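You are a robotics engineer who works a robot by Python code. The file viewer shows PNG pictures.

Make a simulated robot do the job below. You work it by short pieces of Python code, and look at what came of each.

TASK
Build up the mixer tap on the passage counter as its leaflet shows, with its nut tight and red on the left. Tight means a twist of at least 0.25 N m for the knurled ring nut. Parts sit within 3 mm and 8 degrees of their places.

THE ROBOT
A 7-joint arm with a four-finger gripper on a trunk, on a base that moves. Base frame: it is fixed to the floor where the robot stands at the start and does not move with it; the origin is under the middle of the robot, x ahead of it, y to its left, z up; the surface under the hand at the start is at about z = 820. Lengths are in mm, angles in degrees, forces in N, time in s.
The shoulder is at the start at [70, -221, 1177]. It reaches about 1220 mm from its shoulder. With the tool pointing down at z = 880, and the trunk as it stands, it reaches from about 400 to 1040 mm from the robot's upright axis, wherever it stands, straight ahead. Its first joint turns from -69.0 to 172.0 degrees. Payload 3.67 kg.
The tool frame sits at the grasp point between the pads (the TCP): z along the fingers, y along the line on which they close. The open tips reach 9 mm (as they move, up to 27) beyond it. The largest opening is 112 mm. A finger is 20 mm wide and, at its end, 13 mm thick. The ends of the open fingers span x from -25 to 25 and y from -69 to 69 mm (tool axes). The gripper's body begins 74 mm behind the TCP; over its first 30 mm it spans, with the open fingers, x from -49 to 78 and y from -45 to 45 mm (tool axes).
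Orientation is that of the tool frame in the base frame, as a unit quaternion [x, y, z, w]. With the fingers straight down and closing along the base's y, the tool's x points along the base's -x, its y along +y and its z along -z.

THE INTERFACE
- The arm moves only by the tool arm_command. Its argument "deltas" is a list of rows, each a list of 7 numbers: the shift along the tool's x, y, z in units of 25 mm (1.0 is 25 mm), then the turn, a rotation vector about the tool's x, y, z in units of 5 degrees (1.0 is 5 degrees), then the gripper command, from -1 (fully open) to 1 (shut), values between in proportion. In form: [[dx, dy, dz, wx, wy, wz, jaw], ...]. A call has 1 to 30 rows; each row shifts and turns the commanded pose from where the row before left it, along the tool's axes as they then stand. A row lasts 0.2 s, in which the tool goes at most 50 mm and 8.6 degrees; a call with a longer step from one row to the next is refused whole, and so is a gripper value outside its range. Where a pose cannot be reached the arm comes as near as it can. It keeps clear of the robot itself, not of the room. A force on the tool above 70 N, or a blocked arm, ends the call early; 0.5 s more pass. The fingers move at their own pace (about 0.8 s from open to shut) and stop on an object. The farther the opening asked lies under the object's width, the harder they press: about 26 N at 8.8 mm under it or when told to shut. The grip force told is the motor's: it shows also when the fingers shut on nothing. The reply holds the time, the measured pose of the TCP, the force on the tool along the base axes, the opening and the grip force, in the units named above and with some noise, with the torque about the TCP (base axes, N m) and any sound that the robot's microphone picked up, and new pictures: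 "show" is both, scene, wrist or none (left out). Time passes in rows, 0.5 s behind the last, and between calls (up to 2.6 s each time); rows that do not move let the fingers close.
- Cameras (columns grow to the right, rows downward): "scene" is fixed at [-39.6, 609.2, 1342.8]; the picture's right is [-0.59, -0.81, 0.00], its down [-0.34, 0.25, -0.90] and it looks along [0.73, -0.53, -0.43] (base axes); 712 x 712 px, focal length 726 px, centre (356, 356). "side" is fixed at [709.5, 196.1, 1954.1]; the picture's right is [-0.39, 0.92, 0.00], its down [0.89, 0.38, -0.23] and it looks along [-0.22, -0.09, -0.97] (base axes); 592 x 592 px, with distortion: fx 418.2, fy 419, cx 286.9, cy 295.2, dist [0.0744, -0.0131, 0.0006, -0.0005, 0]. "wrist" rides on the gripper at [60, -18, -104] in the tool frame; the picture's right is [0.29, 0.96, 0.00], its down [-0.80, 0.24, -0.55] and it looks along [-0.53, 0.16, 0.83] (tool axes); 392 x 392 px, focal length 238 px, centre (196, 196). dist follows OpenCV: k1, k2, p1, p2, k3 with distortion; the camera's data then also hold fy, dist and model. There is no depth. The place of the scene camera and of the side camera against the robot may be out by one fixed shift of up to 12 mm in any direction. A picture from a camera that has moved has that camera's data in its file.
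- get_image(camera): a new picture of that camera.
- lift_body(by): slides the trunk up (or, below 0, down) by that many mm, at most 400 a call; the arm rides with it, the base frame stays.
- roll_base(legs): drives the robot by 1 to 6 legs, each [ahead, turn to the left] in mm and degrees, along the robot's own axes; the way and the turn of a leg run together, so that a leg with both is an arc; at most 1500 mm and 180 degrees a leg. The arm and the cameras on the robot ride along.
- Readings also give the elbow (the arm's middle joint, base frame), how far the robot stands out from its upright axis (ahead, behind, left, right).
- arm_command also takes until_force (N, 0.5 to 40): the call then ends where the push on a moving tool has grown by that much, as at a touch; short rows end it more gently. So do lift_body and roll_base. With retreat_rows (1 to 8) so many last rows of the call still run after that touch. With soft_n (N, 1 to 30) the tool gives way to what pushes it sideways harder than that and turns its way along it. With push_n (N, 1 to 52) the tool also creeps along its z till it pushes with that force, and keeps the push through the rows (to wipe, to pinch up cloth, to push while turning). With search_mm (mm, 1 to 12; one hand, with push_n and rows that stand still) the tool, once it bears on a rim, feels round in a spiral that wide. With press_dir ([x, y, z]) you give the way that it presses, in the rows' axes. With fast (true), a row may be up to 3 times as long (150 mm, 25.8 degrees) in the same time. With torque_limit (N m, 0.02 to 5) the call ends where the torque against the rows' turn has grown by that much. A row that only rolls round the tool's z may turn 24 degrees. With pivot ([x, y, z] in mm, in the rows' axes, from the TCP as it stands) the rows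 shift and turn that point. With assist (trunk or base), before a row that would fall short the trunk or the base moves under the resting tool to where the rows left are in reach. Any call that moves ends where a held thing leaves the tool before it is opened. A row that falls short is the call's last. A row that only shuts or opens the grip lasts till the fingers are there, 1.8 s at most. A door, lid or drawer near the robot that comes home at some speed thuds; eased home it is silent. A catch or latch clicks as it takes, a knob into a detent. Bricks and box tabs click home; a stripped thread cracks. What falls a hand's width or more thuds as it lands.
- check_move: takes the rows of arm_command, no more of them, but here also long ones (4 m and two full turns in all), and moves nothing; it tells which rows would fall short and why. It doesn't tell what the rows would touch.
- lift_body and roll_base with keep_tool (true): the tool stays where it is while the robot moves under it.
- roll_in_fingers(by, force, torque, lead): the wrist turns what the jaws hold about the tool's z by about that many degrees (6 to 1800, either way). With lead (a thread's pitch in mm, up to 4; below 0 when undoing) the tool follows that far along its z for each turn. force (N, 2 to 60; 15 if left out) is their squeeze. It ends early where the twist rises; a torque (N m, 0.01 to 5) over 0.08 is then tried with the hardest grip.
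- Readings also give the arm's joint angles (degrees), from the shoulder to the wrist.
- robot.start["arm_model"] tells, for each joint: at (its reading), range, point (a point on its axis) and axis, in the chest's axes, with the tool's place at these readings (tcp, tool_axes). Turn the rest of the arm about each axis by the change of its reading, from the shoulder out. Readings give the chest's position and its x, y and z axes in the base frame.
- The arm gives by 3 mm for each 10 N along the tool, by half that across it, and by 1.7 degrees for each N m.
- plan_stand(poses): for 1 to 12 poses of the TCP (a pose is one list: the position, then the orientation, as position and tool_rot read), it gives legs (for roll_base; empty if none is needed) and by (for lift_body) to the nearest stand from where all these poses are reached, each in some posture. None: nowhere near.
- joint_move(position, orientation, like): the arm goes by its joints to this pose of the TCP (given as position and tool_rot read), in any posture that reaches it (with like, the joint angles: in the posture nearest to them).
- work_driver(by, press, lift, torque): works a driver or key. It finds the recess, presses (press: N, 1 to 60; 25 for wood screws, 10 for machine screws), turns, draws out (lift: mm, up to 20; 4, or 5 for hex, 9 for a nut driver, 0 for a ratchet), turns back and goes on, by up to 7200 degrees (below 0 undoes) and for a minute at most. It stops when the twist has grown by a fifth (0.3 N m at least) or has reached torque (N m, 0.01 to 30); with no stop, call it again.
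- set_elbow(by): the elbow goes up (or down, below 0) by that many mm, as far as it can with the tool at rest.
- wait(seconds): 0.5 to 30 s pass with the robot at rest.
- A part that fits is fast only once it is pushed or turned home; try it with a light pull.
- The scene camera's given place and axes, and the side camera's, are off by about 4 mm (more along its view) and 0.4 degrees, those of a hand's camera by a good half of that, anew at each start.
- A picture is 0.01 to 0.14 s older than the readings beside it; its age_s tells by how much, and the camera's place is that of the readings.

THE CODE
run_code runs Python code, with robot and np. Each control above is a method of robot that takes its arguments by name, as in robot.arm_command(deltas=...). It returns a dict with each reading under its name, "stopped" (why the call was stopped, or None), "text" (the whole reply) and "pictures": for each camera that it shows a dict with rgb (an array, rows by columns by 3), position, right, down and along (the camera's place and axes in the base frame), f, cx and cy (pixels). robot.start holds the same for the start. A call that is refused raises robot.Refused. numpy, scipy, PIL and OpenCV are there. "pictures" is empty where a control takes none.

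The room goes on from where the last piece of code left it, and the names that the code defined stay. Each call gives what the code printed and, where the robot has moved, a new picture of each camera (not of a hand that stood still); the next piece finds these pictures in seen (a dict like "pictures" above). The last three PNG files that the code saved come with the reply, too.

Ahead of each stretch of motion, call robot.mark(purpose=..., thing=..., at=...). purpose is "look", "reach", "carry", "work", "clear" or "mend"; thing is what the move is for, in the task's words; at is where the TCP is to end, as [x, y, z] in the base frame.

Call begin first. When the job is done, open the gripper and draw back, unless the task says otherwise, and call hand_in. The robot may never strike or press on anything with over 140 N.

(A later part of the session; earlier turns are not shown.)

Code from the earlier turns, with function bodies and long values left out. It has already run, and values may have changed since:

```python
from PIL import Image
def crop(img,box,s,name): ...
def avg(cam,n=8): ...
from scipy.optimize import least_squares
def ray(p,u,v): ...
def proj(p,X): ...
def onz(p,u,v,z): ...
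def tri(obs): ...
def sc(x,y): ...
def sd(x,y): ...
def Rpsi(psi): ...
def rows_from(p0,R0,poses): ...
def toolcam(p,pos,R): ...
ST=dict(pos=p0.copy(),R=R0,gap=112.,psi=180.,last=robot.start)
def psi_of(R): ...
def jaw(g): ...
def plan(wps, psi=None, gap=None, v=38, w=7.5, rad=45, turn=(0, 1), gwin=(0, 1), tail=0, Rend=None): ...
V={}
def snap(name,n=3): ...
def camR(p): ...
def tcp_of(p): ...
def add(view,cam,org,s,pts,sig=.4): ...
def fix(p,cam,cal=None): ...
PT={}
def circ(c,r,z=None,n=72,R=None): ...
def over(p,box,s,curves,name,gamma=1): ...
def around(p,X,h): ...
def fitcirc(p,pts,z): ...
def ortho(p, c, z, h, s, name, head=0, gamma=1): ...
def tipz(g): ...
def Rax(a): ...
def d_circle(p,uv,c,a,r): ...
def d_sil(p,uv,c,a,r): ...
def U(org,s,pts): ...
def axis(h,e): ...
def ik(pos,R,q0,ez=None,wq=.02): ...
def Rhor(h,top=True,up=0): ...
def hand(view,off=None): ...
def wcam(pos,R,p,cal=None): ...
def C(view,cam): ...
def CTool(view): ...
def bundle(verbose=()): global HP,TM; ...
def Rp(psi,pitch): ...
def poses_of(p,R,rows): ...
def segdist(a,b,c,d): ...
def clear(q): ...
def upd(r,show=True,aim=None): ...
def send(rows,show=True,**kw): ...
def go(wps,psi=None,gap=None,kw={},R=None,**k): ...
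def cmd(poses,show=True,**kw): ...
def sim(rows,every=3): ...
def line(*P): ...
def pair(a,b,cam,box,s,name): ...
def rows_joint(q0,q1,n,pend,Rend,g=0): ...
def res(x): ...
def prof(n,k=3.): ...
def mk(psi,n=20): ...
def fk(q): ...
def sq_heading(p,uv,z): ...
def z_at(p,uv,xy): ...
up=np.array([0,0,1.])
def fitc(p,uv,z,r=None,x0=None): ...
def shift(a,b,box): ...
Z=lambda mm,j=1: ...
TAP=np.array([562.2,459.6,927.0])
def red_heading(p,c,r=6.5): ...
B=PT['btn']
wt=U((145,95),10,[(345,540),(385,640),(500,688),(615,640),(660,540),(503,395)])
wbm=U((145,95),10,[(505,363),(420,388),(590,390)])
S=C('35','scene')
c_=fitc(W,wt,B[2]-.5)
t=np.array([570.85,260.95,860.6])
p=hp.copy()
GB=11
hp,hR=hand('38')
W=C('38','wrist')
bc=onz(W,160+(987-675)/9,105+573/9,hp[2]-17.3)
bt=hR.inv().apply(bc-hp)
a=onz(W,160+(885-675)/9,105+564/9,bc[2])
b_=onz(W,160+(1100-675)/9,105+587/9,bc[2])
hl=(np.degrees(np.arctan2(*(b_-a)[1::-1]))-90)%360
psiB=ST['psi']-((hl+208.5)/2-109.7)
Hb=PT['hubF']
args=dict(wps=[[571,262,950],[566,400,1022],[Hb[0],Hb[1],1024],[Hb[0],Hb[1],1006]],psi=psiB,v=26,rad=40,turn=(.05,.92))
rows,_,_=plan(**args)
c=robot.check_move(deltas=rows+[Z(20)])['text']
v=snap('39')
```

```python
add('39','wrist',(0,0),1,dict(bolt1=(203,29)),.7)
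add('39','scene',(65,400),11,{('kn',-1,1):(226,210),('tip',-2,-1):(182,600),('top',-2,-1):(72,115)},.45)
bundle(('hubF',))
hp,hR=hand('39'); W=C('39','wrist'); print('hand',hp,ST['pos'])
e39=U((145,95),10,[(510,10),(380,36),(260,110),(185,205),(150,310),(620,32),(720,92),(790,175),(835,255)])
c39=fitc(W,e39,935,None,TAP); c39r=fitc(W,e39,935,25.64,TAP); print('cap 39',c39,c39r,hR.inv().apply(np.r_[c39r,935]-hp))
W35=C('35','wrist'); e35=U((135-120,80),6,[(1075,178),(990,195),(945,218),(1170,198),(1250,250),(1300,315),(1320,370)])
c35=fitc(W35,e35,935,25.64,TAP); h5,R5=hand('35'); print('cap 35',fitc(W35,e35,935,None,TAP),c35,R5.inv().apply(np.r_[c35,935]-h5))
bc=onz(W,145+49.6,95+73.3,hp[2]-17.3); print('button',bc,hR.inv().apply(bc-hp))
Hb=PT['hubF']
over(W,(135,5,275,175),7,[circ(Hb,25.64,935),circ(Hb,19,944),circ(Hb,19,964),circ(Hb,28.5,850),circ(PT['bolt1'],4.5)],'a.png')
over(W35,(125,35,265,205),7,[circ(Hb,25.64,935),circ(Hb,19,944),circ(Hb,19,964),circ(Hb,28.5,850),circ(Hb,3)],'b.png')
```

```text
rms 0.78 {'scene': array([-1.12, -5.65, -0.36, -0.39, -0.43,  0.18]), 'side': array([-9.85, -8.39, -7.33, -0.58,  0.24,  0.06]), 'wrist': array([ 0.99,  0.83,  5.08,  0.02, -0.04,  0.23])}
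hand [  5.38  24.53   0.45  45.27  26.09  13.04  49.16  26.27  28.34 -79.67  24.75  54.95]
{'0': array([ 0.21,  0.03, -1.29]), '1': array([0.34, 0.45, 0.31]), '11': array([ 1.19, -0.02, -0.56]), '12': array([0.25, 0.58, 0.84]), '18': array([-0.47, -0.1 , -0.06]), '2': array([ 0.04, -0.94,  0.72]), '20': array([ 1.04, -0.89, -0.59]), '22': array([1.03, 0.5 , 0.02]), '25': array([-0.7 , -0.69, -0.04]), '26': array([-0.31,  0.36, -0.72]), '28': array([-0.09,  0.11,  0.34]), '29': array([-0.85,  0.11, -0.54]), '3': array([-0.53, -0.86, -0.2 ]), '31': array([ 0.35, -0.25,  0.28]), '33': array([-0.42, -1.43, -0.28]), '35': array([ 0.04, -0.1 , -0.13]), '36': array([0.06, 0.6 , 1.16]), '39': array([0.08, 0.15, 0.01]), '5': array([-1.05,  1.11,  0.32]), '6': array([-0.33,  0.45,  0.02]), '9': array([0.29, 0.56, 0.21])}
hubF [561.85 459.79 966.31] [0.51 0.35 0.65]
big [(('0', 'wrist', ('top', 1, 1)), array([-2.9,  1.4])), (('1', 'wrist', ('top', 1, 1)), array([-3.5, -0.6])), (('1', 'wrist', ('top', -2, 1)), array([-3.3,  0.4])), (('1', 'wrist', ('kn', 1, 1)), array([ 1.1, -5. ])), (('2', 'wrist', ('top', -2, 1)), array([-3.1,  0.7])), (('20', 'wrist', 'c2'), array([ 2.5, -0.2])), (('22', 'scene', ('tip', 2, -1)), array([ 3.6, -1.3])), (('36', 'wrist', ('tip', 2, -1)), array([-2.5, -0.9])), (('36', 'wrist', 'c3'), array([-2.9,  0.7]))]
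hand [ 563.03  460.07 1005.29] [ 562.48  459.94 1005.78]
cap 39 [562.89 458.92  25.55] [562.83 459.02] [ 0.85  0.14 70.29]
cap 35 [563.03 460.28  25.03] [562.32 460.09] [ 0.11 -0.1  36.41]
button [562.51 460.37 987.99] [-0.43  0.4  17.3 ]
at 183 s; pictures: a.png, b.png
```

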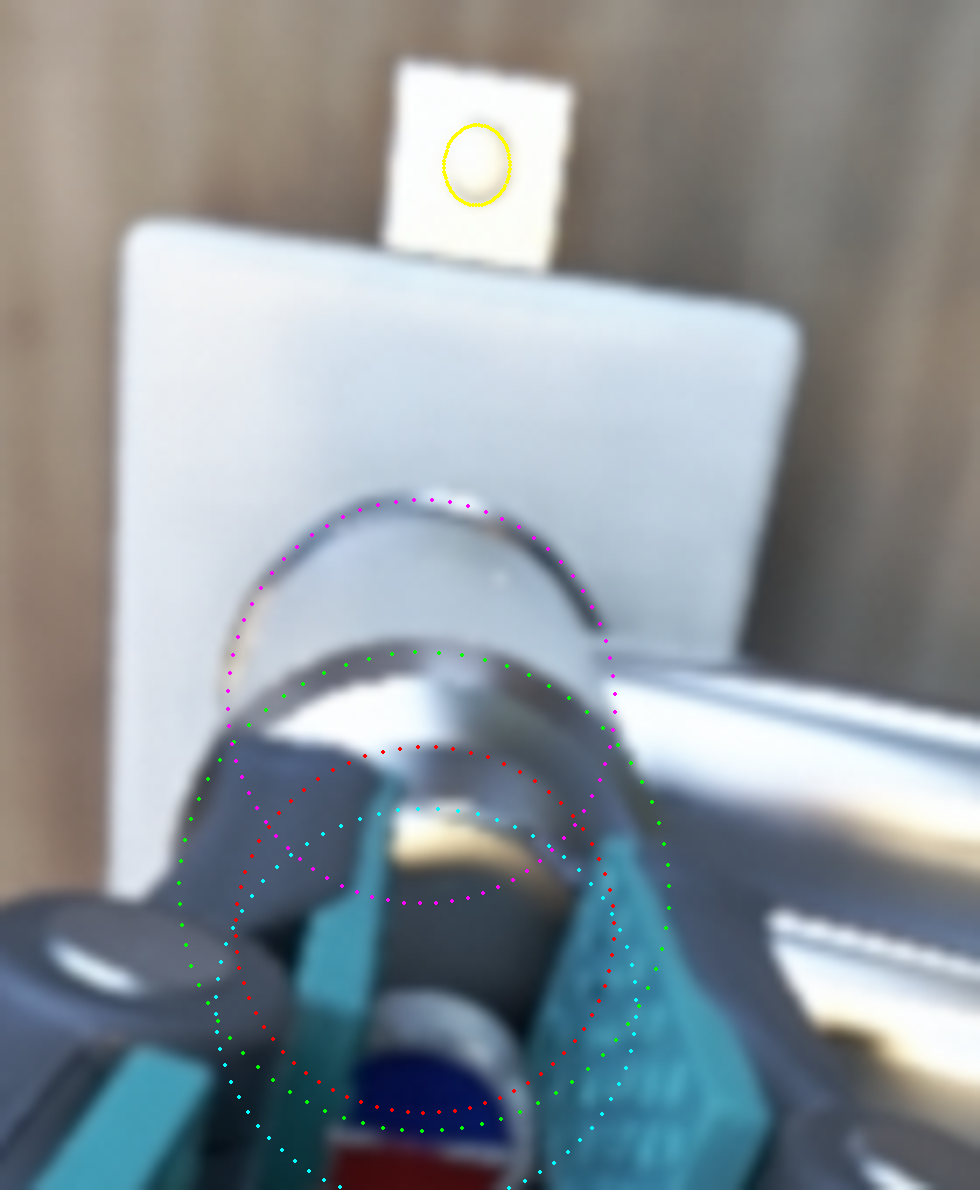

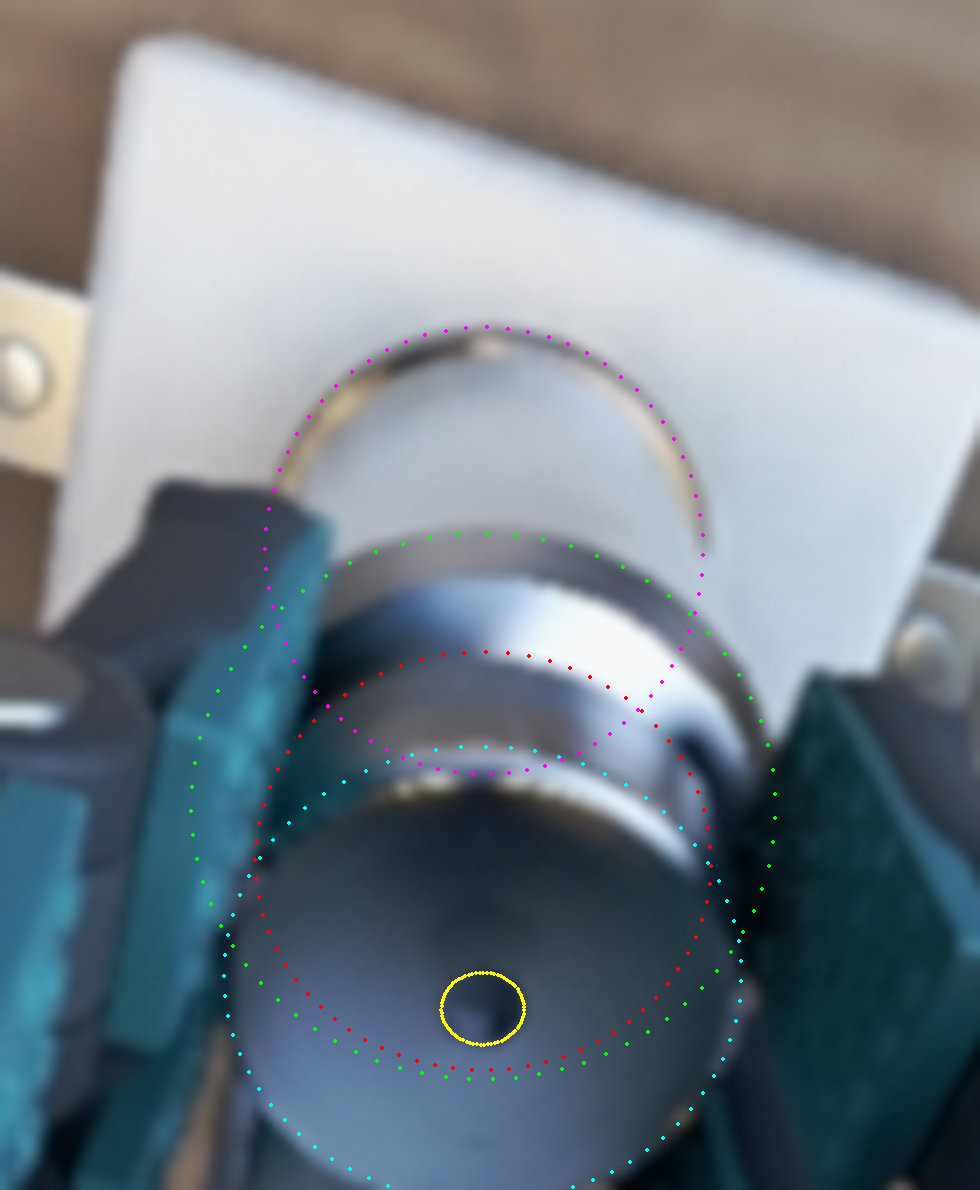

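```python
p=ST['pos'].copy(); z0=p[2]; d=np.array([-.3,-.7,0]); R=ST['R']
cmd([(p+d*min(1,h/4)-[0,0,h],R,GB) for h in [1.2,3,5,6.5,7.5,8.5,9.5,10.5,11.5,12.5,13.5,14.5,15.5,16.5,17.5,18.5]],until_force=4); print('down',z0-ST['pos'][2])
v=snap('40'); pair('39','40','wrist',(160,95,235,205),9,'a.png'); crop(v['scene']['rgb'],(65,410,165,510),11,'b.png')
```

```text
pos [562.7 460.3 991.9] psi 280.71 tilt [-0.23 -0.1 ] F [-1.4, -1.0, 0.8] T [0.0, 0.0, 0.01] gap 15.9 grip 12.2 stop stopped in row 14: the force on the tool changed by as much as was asked; the commanded pose now lies on the row's line, as far along as the tool got t 186.7
  joints [129.6, -1.5, 41.9, 93.6, -39.7, -51.5, -14.3]
  > joints allow a turn about the tool's z of: [90.0, -170.0]
  > stopped in row 14: the force on the tool changed by as much as was asked; the commanded pose now lies on the row's line, as far along as the tool got
  cam [561.82 460.1  992.17] est [562.26 460.2  992.04] psi 280.68
down 13.739587185663936
at 187 s; pictures: scene, wrist, side, a.png, b.png
```

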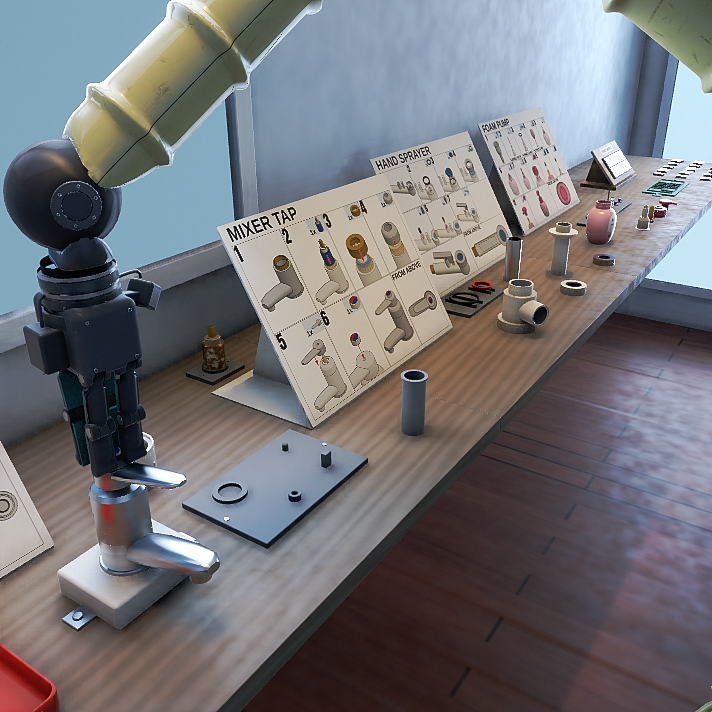

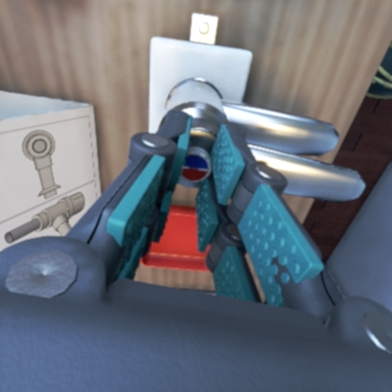

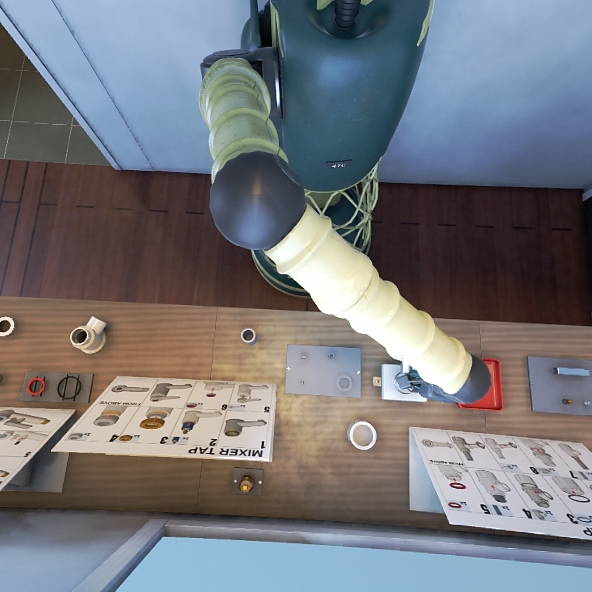

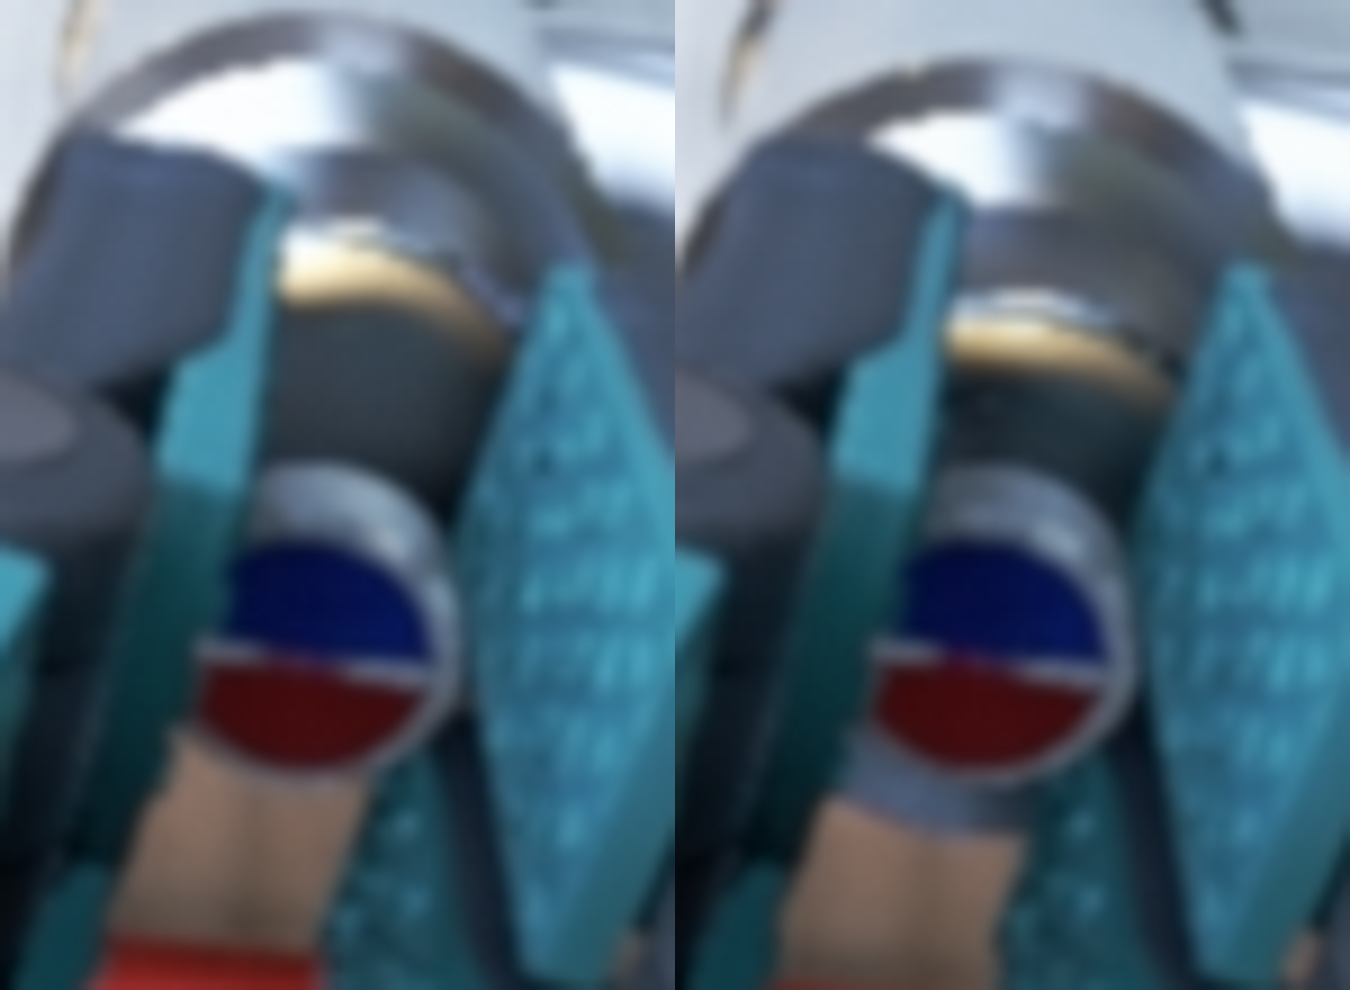

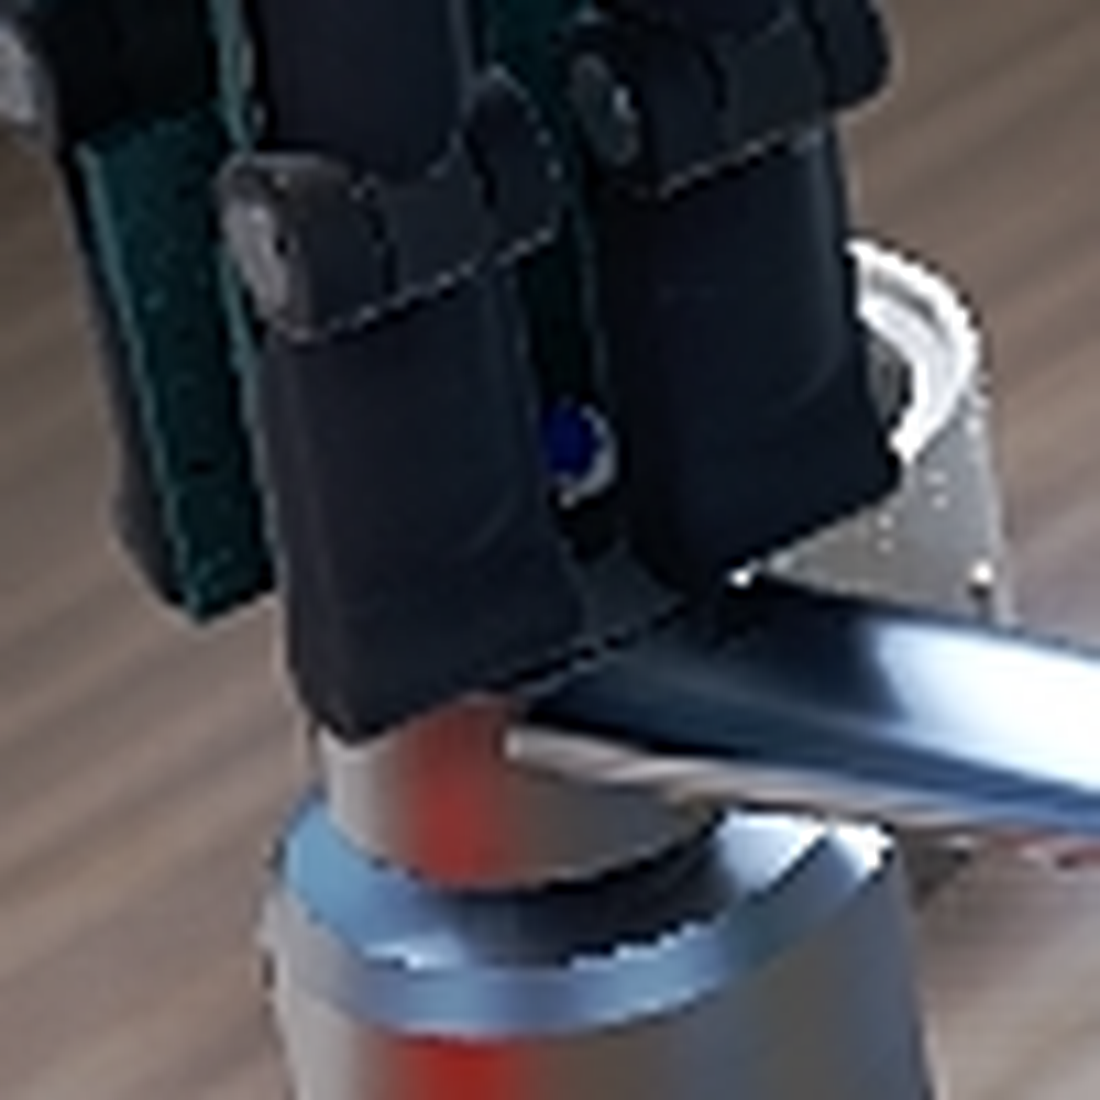

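```python
robot.mark(purpose='work',thing='red and blue button, pressed home',at=[562.2,459.8,990.3])
z0=ST['pos'][2]; send([Z(0,jaw(GB))]*6,push_n=9); print('down',z0-ST['pos'][2])
v=snap('41'); pair('40','41','wrist',(160,95,235,205),9,'a.png'); pair('40','41','scene',(75,425,155,505),9,'b.png')
print(shift(V['40']['scene'],v['scene'],(70,400,140,445)))
```

```text
pos [562.6 460.2 991.8] psi 280.71 tilt [0. 0.] F [0.2, 2.6, 9.4] T [0.01, -0.08, 0.06] gap 15.9 grip 12.3 stop None t 188.1
  joints [129.7, -1.6, 41.8, 93.7, -39.8, -51.2, -14.2]
  > mean force: [0.14, 1.68, 7.72]
  > joints allow a turn about the tool's z of: [90.0, -170.0]
  cam [562.47 459.67 991.57] est [562.53 459.93 991.68] psi 280.66
down 0.35364368466525775
[0.22 0.01]
at 188 s; pictures: scene, wrist, side, a.png, b.png
```

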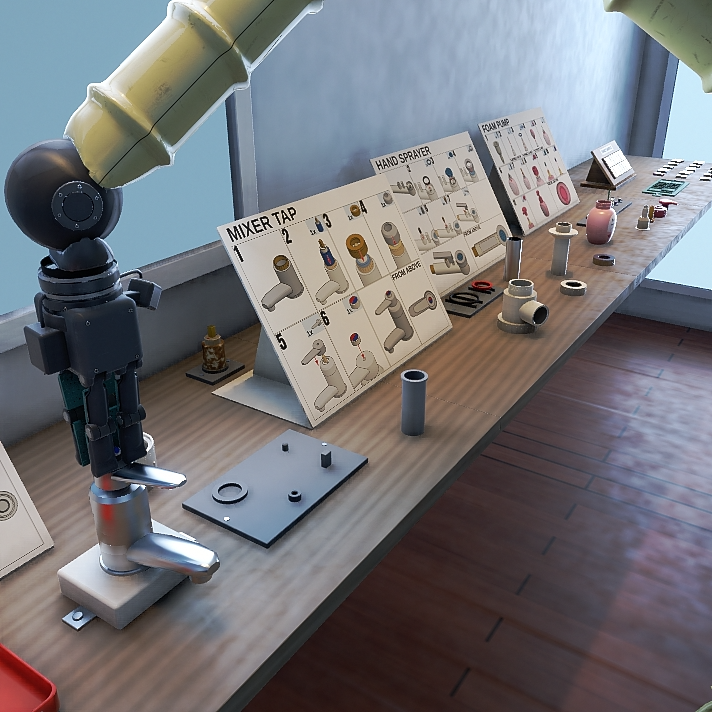

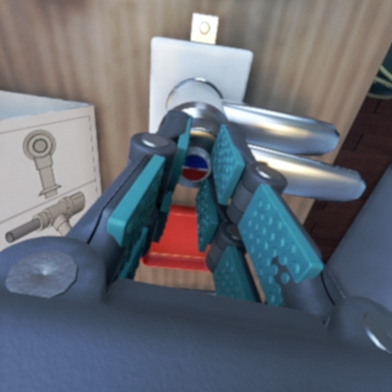

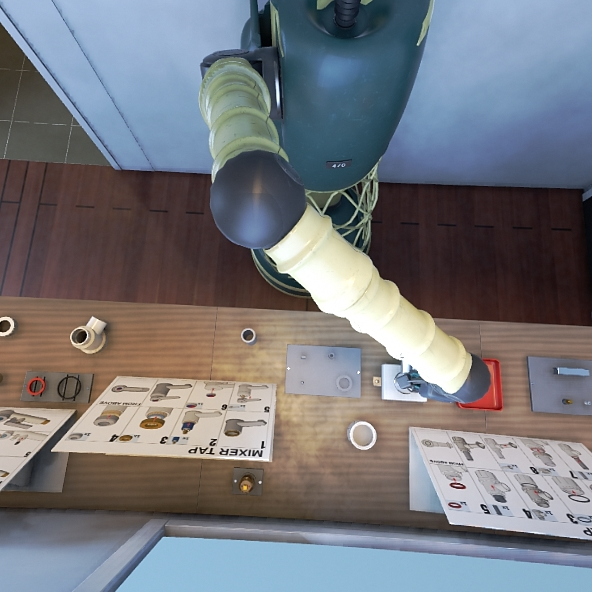

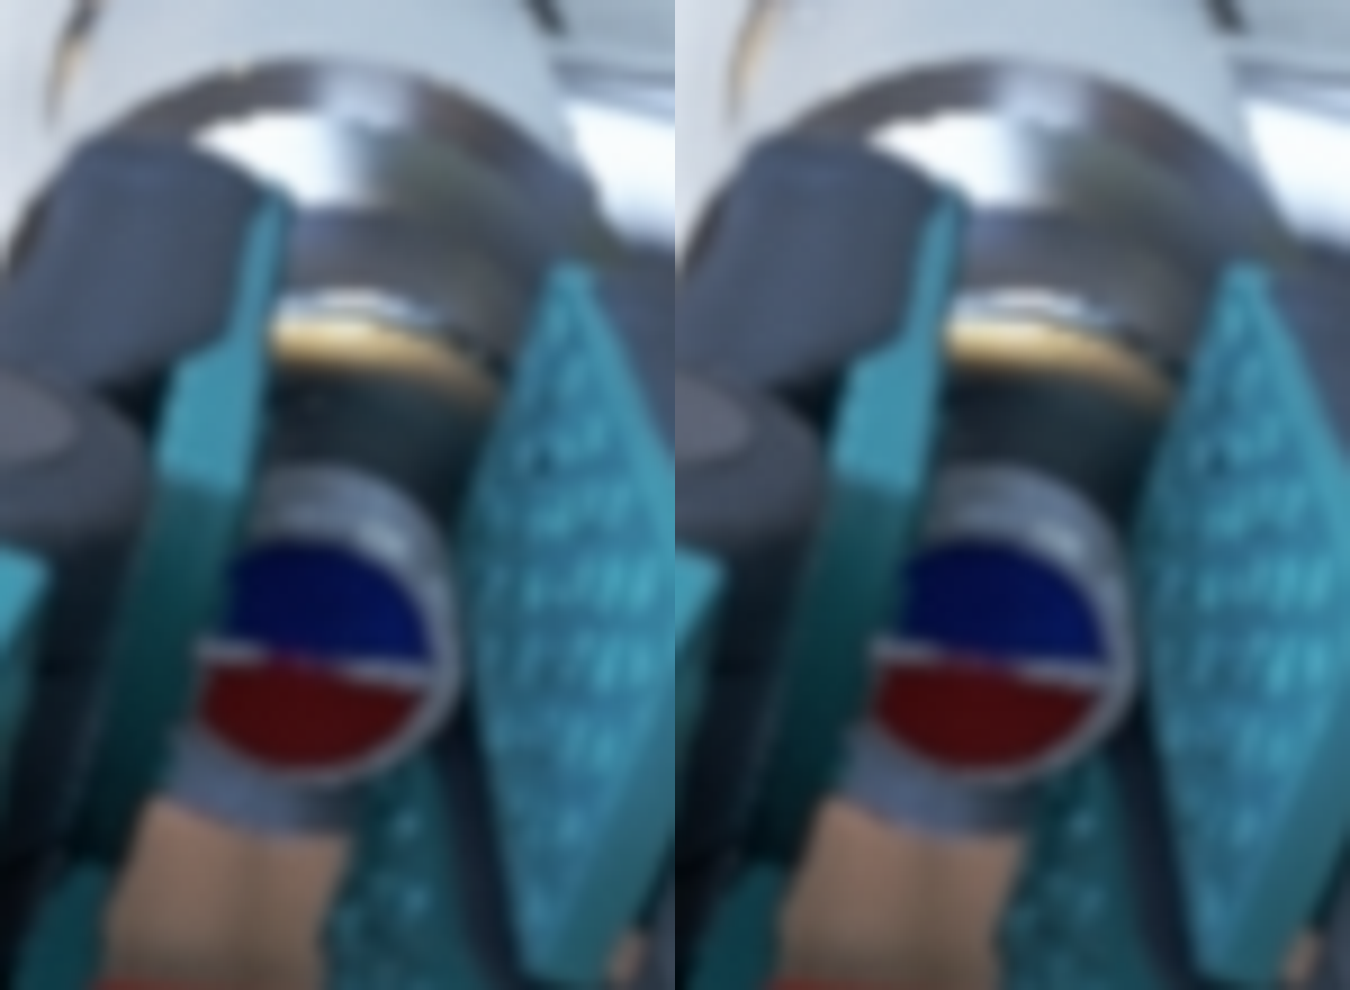

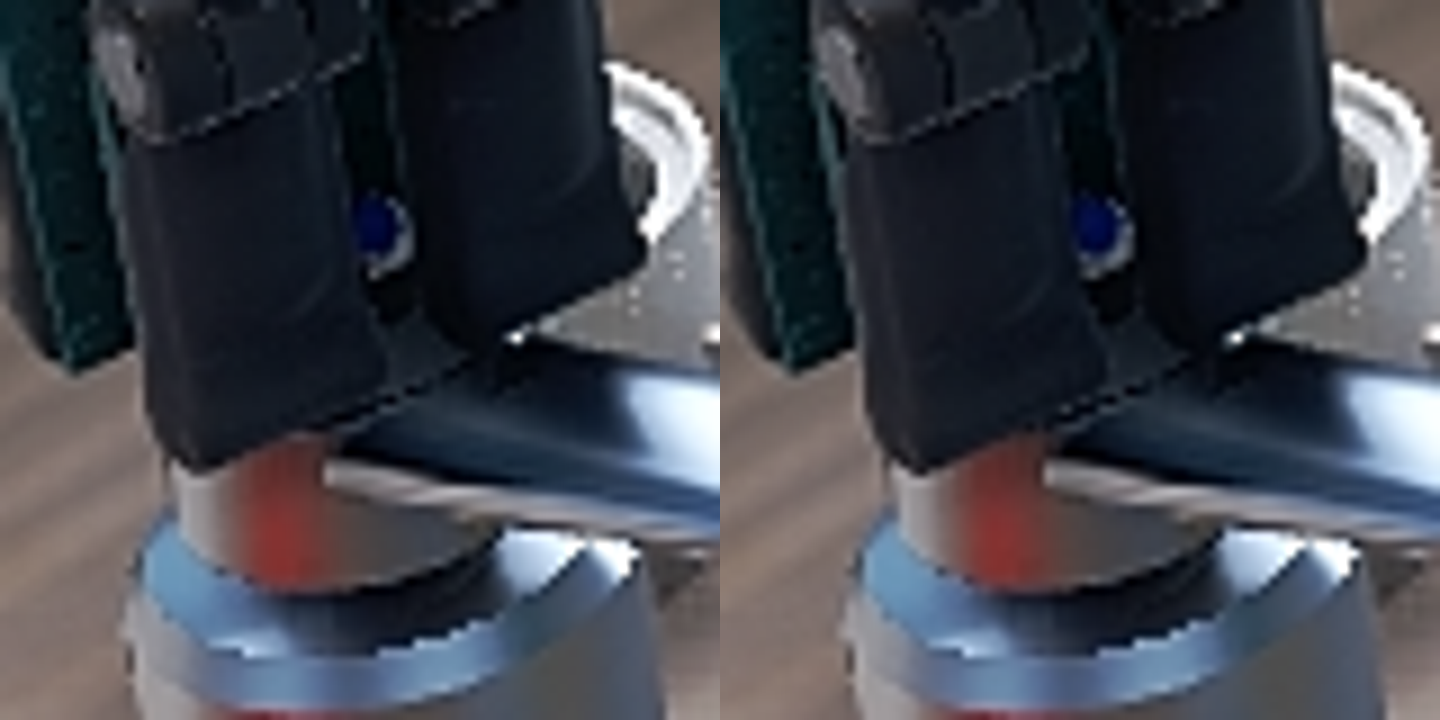

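```python
z0=ST['pos'][2]
send([Z(-3,jaw(GB)),Z(0,jaw(22)),Z(0,jaw(22)),Z(-1.3,jaw(22)),Z(-1.2,jaw(22))]); print('up',ST['last']['position'][2]-z0)
v=snap('42'); pair('41','42','wrist',(160,95,235,205),9,'a.png'); pair('41','42','scene',(75,425,155,505),9,'b.png')
print(shift(V['41']['scene'],v['scene'],(45,300,135,370)))
```

```text
pos [560.7 460.2 994.4] psi 280.71 tilt [-0.07 -0.09] F [0.0, 0.8, 0.0] T [0.03, 0.01, -0.01] gap 22.2 grip 0.0 stop None t 189.6
  joints [129.8, -1.6, 41.8, 93.7, -39.6, -51.4, -14.3]
  > joints allow a turn about the tool's z of: [90.0, -170.0]
  cam [562.14 460.49 990.99] est [561.42 460.35 992.69] psi 280.66
up 2.7174396640922396
[-0.84 -0.98]
at 190 s; pictures: scene, wrist, side, a.png, b.png
```

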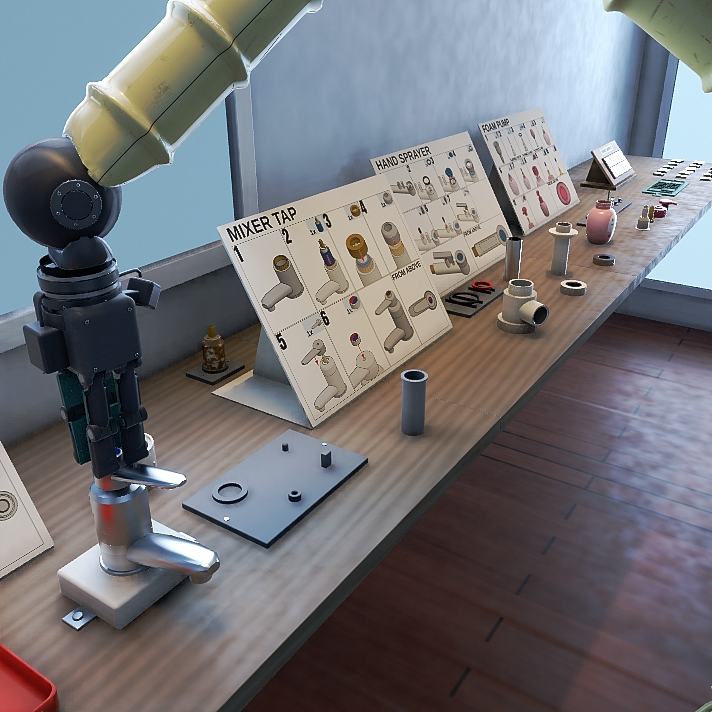

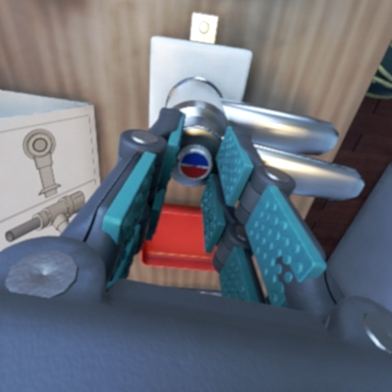

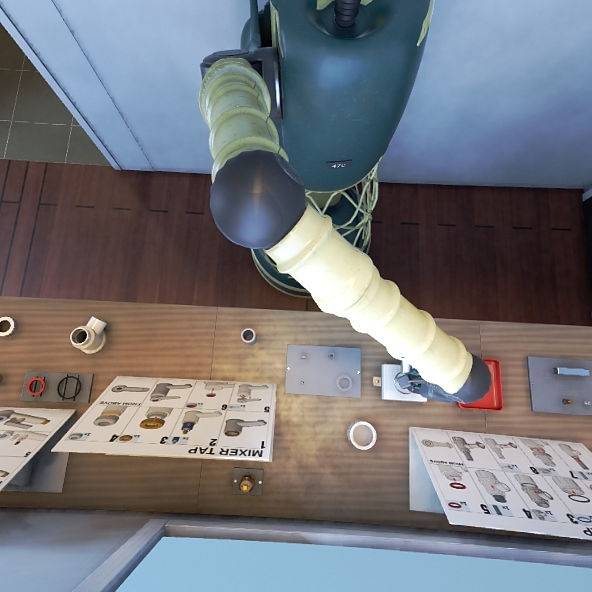

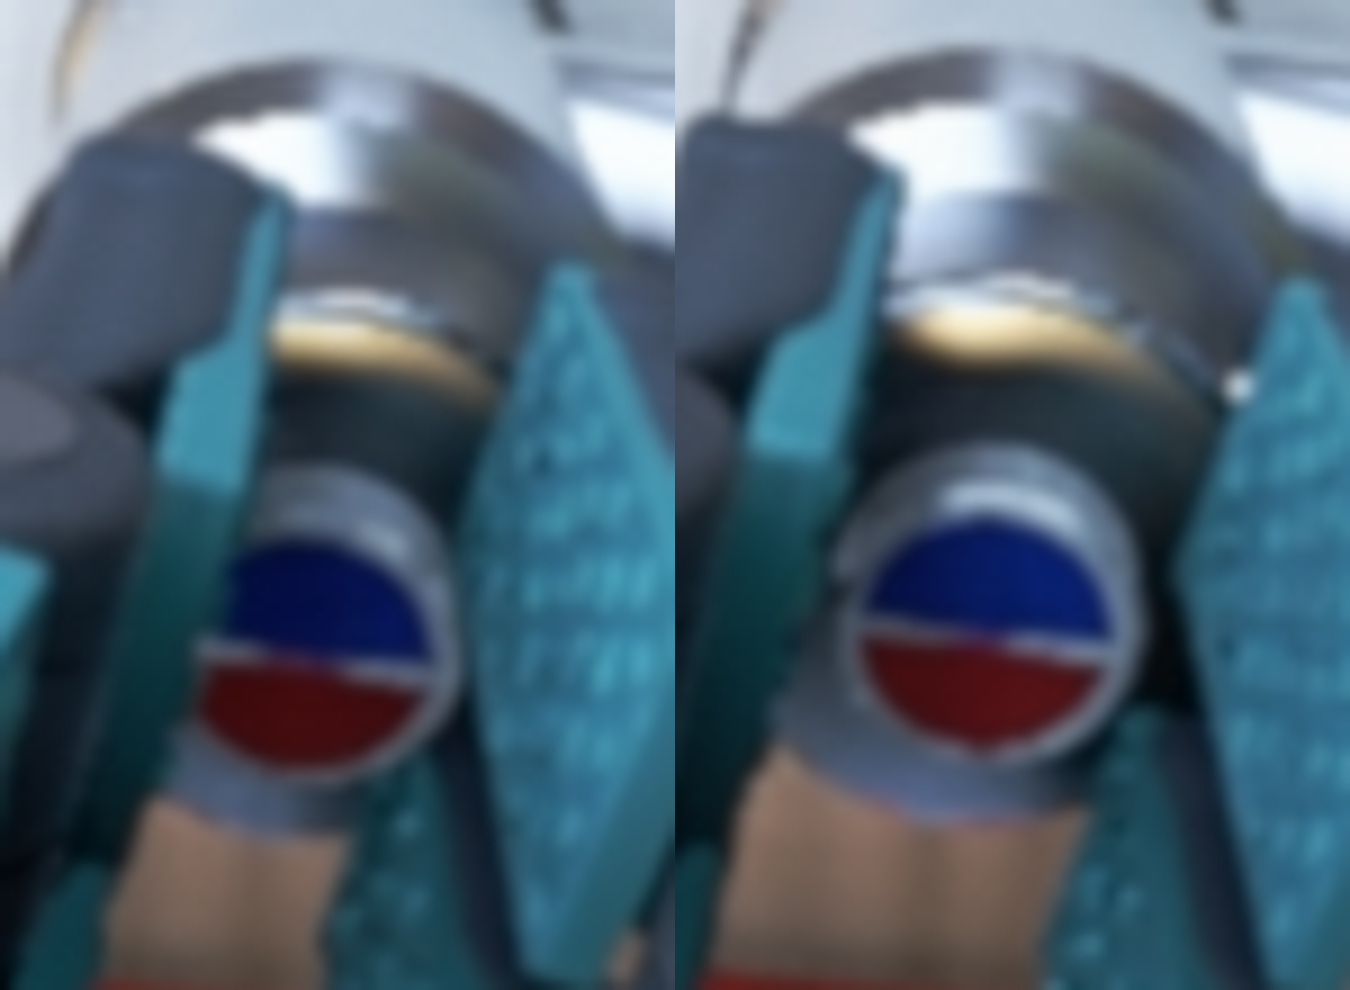

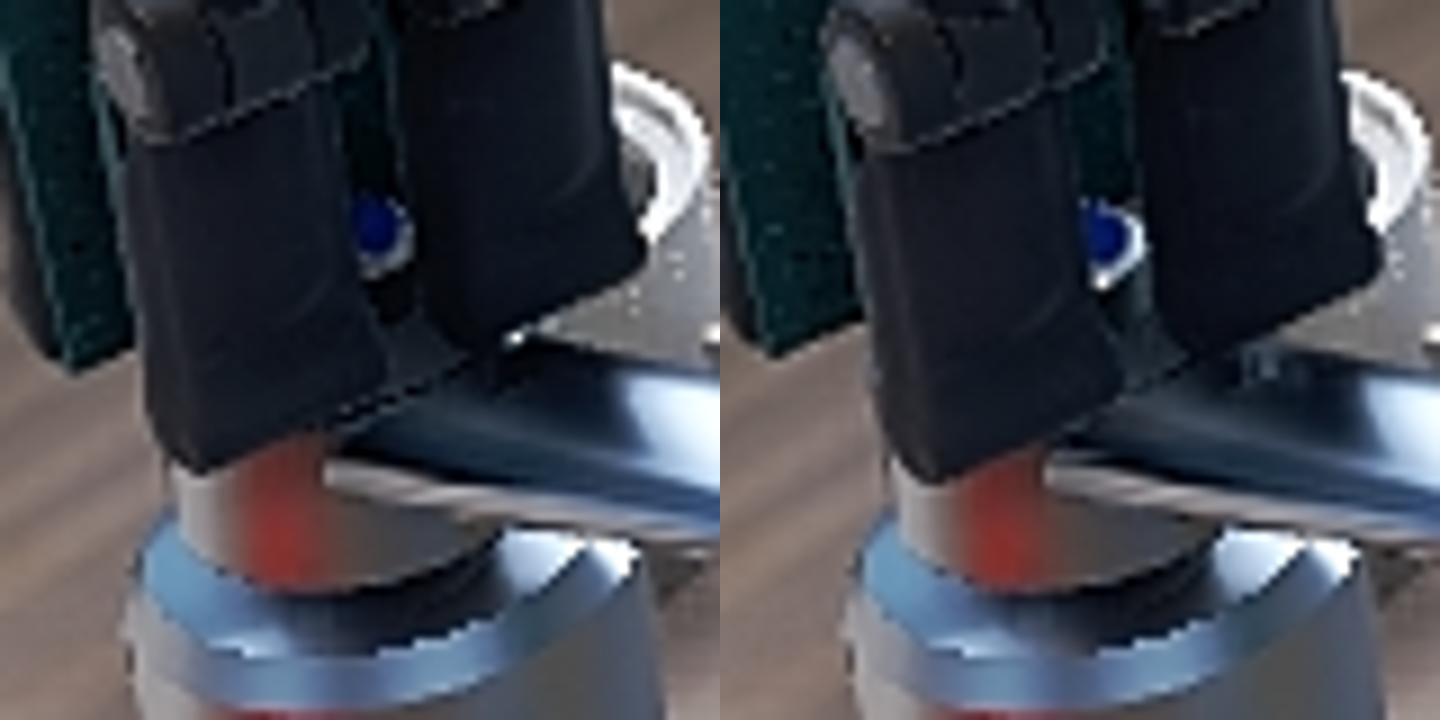

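```python
print({k:v for k,v in ST.items() if k!='last'})
print(ST['last']['text'])
snap('43')
crop(V['43']['wrist']['rgb'],(140,80,260,220),6,'w43.png')
crop(V['43']['scene']['rgb'],(75,425,155,505),10,'s43.png')
```

```text
{'pos': array([561.42, 460.35, 992.69]), 'R': Rotation.from_matrix(array([[ 0.18, -0.98, -0.  ],
                            [-0.98, -0.18, -0.  ],
                            [ 0.  ,  0.  , -1.  ]])), 'gap': 21.999999999999996, 'psi': np.float64(280.6568115444911)}
time: 189.6
position: [560.7, 460.2, 994.4]
tool_rot: [0.77, -0.638, 0.0, 0.001]
contact_force: [0.0, 0.8, 0.0]
torque: [0.03, 0.01, -0.01]
finger_gap: 22.2
grip_force: 0.0
joint angles: [129.8, -1.6, 41.8, 93.7, -39.6, -51.4, -14.3]
elbow: [518.2, 69.6, 1491.5]
joints allow a turn about the tool's z of: [90.0, -170.0]
trunk travel left (down, up): [-629.0, 211.0]
robot x, y, heading: [1.7, 2.2, 28.3]
stands out: [779.0, 280.0, 300.0, 300.0]
chest position: [0.2, 0.3, 1180.1]
chest axes: [[0.8803, 0.4744, -0.0002], [-0.4744, 0.8803, 0.0002], [0.0003, 0.0, 1.0]]
at 190 s; pictures: w43.png, s43.png
```

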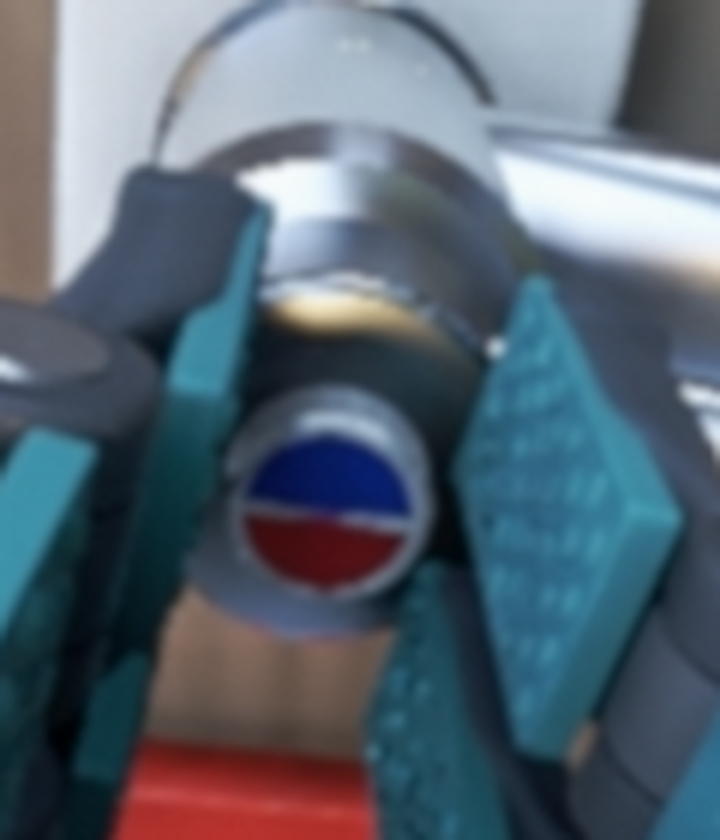

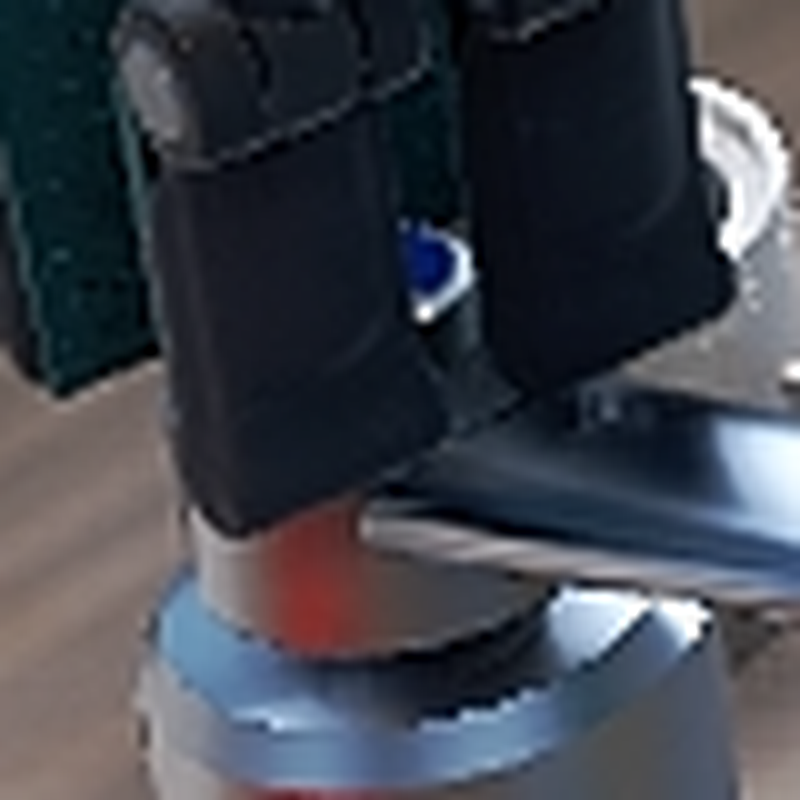

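```python
for k in ['39','40','41','42','43']:
    if k in V:
        print(k,V[k]['pos'],V[k]['gap'],hand(k)[0], red_heading(C(k,'wrist'),[562.2,459.8,973]))
r=robot.get_image(camera='wrist'); print(r['text'][:600])
```

```text
39 [ 562.48  459.94 1005.78] 15.9 [ 563.03  460.07 1005.29] (np.float64(282.17502641130255), array([ 0.01, -0.41]))
40 [562.26 460.2  992.04] 15.9 [561.82 460.1  992.17] (np.float64(112.7458667272761), array([-0.72,  1.31]))
41 [562.53 459.93 991.68] 15.9 [562.47 459.67 991.57] (np.float64(109.93389994071737), array([-0.33,  0.85]))
42 [561.42 460.35 992.69] 22.2 [562.14 460.49 990.99] (np.float64(103.12923842700646), array([-0.28, -0.14]))
43 [561.42 460.35 992.69] 22.2 [562.14 460.49 990.99] (np.float64(103.15606149677447), array([-0.28, -0.13]))
taken
at 190 s; pictures: none, as the robot has not moved
```

```python
ims=[np.array(ortho(C(k,'wrist'),[562.2,459.8,973],973,14,18,None,110)) for k in ['40','41','43']]
Image.fromarray(np.hstack(ims)).save('o.png')
def rb(p,c,z):
    im=np.array(ortho(p,c,z,9.9,15,None,0)).astype(float); n=im.shape[0]; g=(np.arange(n)+.5)/15-9.9; A,Bv=np.meshgrid(g,g); X=-Bv;Y=-A
    R_,G_,B_=im[...,0],im[...,1],im[...,2]
    red=(R_>2.0*G_)&(R_>1.8*B_)&(R_>40); blue=(B_>2*G_)&(B_>2*R_)&(B_>40)
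    cr=np.array([X[red].mean(),Y[red].mean()]); cb=np.array([X[blue].mean(),Y[blue].mean()])
    d=cr-cb
    out=[np.degrees(np.arctan2(d[1],d[0]))%360,(cr+cb)/2,red.sum()/225,blue.sum()/225]
    for m in (red,blue):
        w,v=np.linalg.eigh(np.cov(X[m],Y[m])); out.append(np.degrees(np.arctan2(v[1,0],v[0,0]))%180)
    return out
for k in ['40','41','42','43']: print(k,rb(C(k,'wrist'),[562.2,459.8,973],973), psi_of(hand(k)[1]))
```

```text
40 [np.float64(106.44227481378623), array([-1.37,  1.58]), np.float64(62.004444444444445), np.float64(71.15555555555555), np.float64(111.22338555945618), np.float64(101.52030501931955)] 280.6407586131184
41 [np.float64(106.52408879450415), array([-0.51,  0.91]), np.float64(61.82222222222222), np.float64(70.52), np.float64(111.12079954525798), np.float64(101.8184388842992)] 280.61830392838
42 [np.float64(109.4277044978685), array([0.14, 0.16]), np.float64(59.74666666666667), np.float64(74.5111111111111), np.float64(108.37793414442193), np.float64(109.57992860646719)] 280.601914462277
43 [np.float64(109.4838032311943), array([0.13, 0.16]), np.float64(59.888888888888886), np.float64(74.77777777777777), np.float64(108.4038594886603), np.float64(109.5919739713801)] 280.601914462277
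at 190 s; pictures: o.png
```

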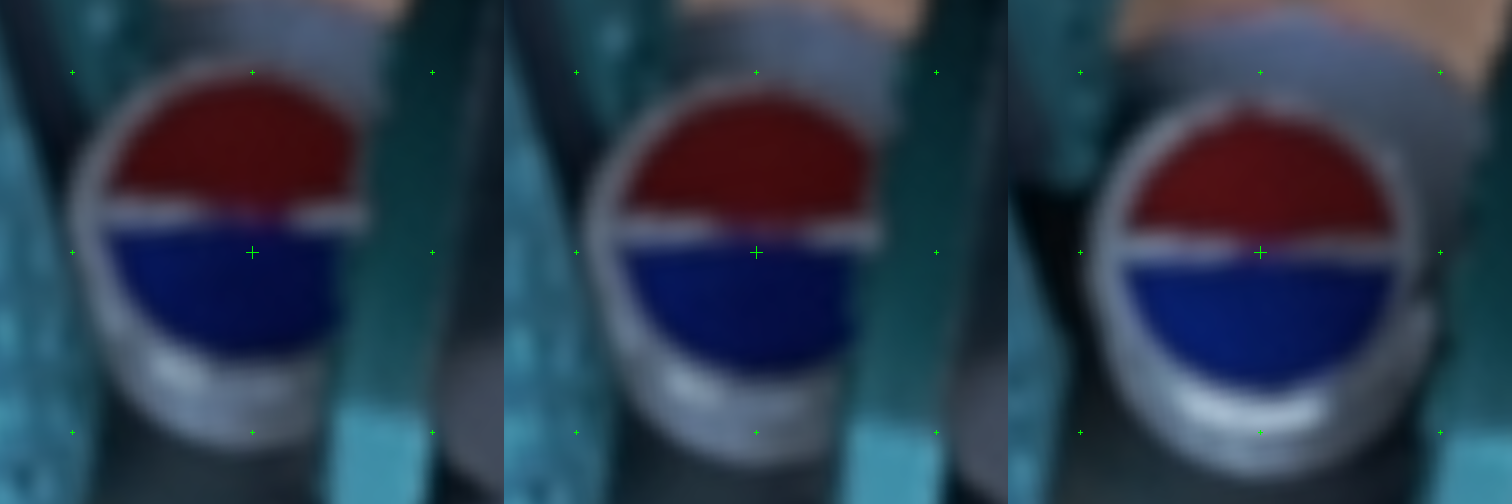

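```python
robot.mark(purpose='work',thing='red/blue button',at=[562.2,459.8,992])
d=ST['R'].inv().apply([0.1,-0.4,1.6])/25
r=send([[*d,0,0,0,jaw(22)],Z(0,jaw(22)),Z(0,jaw(GB)),Z(0,jaw(GB)),Z(0,jaw(GB))])
snap('44')
pair('43','44','wrist',(140,80,260,220),5,'w44.png'); pair('43','44','scene',(75,425,155,505),8,'s44.png')
print(rb(C('44','wrist'),[562.2,459.8,973],973))
```

```text
pos [562.9 460.1 994. ] psi 280.71 tilt [-0.07 -0.09] F [-0.9, -0.4, 1.0] T [0.01, 0.02, 0.01] gap 15.9 grip 12.6 stop None t 190.9
  joints [129.9, -1.5, 41.9, 93.7, -39.5, -51.5, -14.4]
  > mean force: [-0.08, -0.15, 0.47]
  > joints allow a turn about the tool's z of: [90.0, -170.0]
  cam [563.02 459.21 994.83] est [562.1  459.83 994.34] psi 280.67
[np.float64(106.51297425237564), array([0.07, 0.33]), np.float64(61.431111111111115), np.float64(68.49333333333334), np.float64(110.65279267515967), np.float64(104.0873348492695)]
at 191 s; pictures: scene, wrist, side, w44.png, s44.png
```

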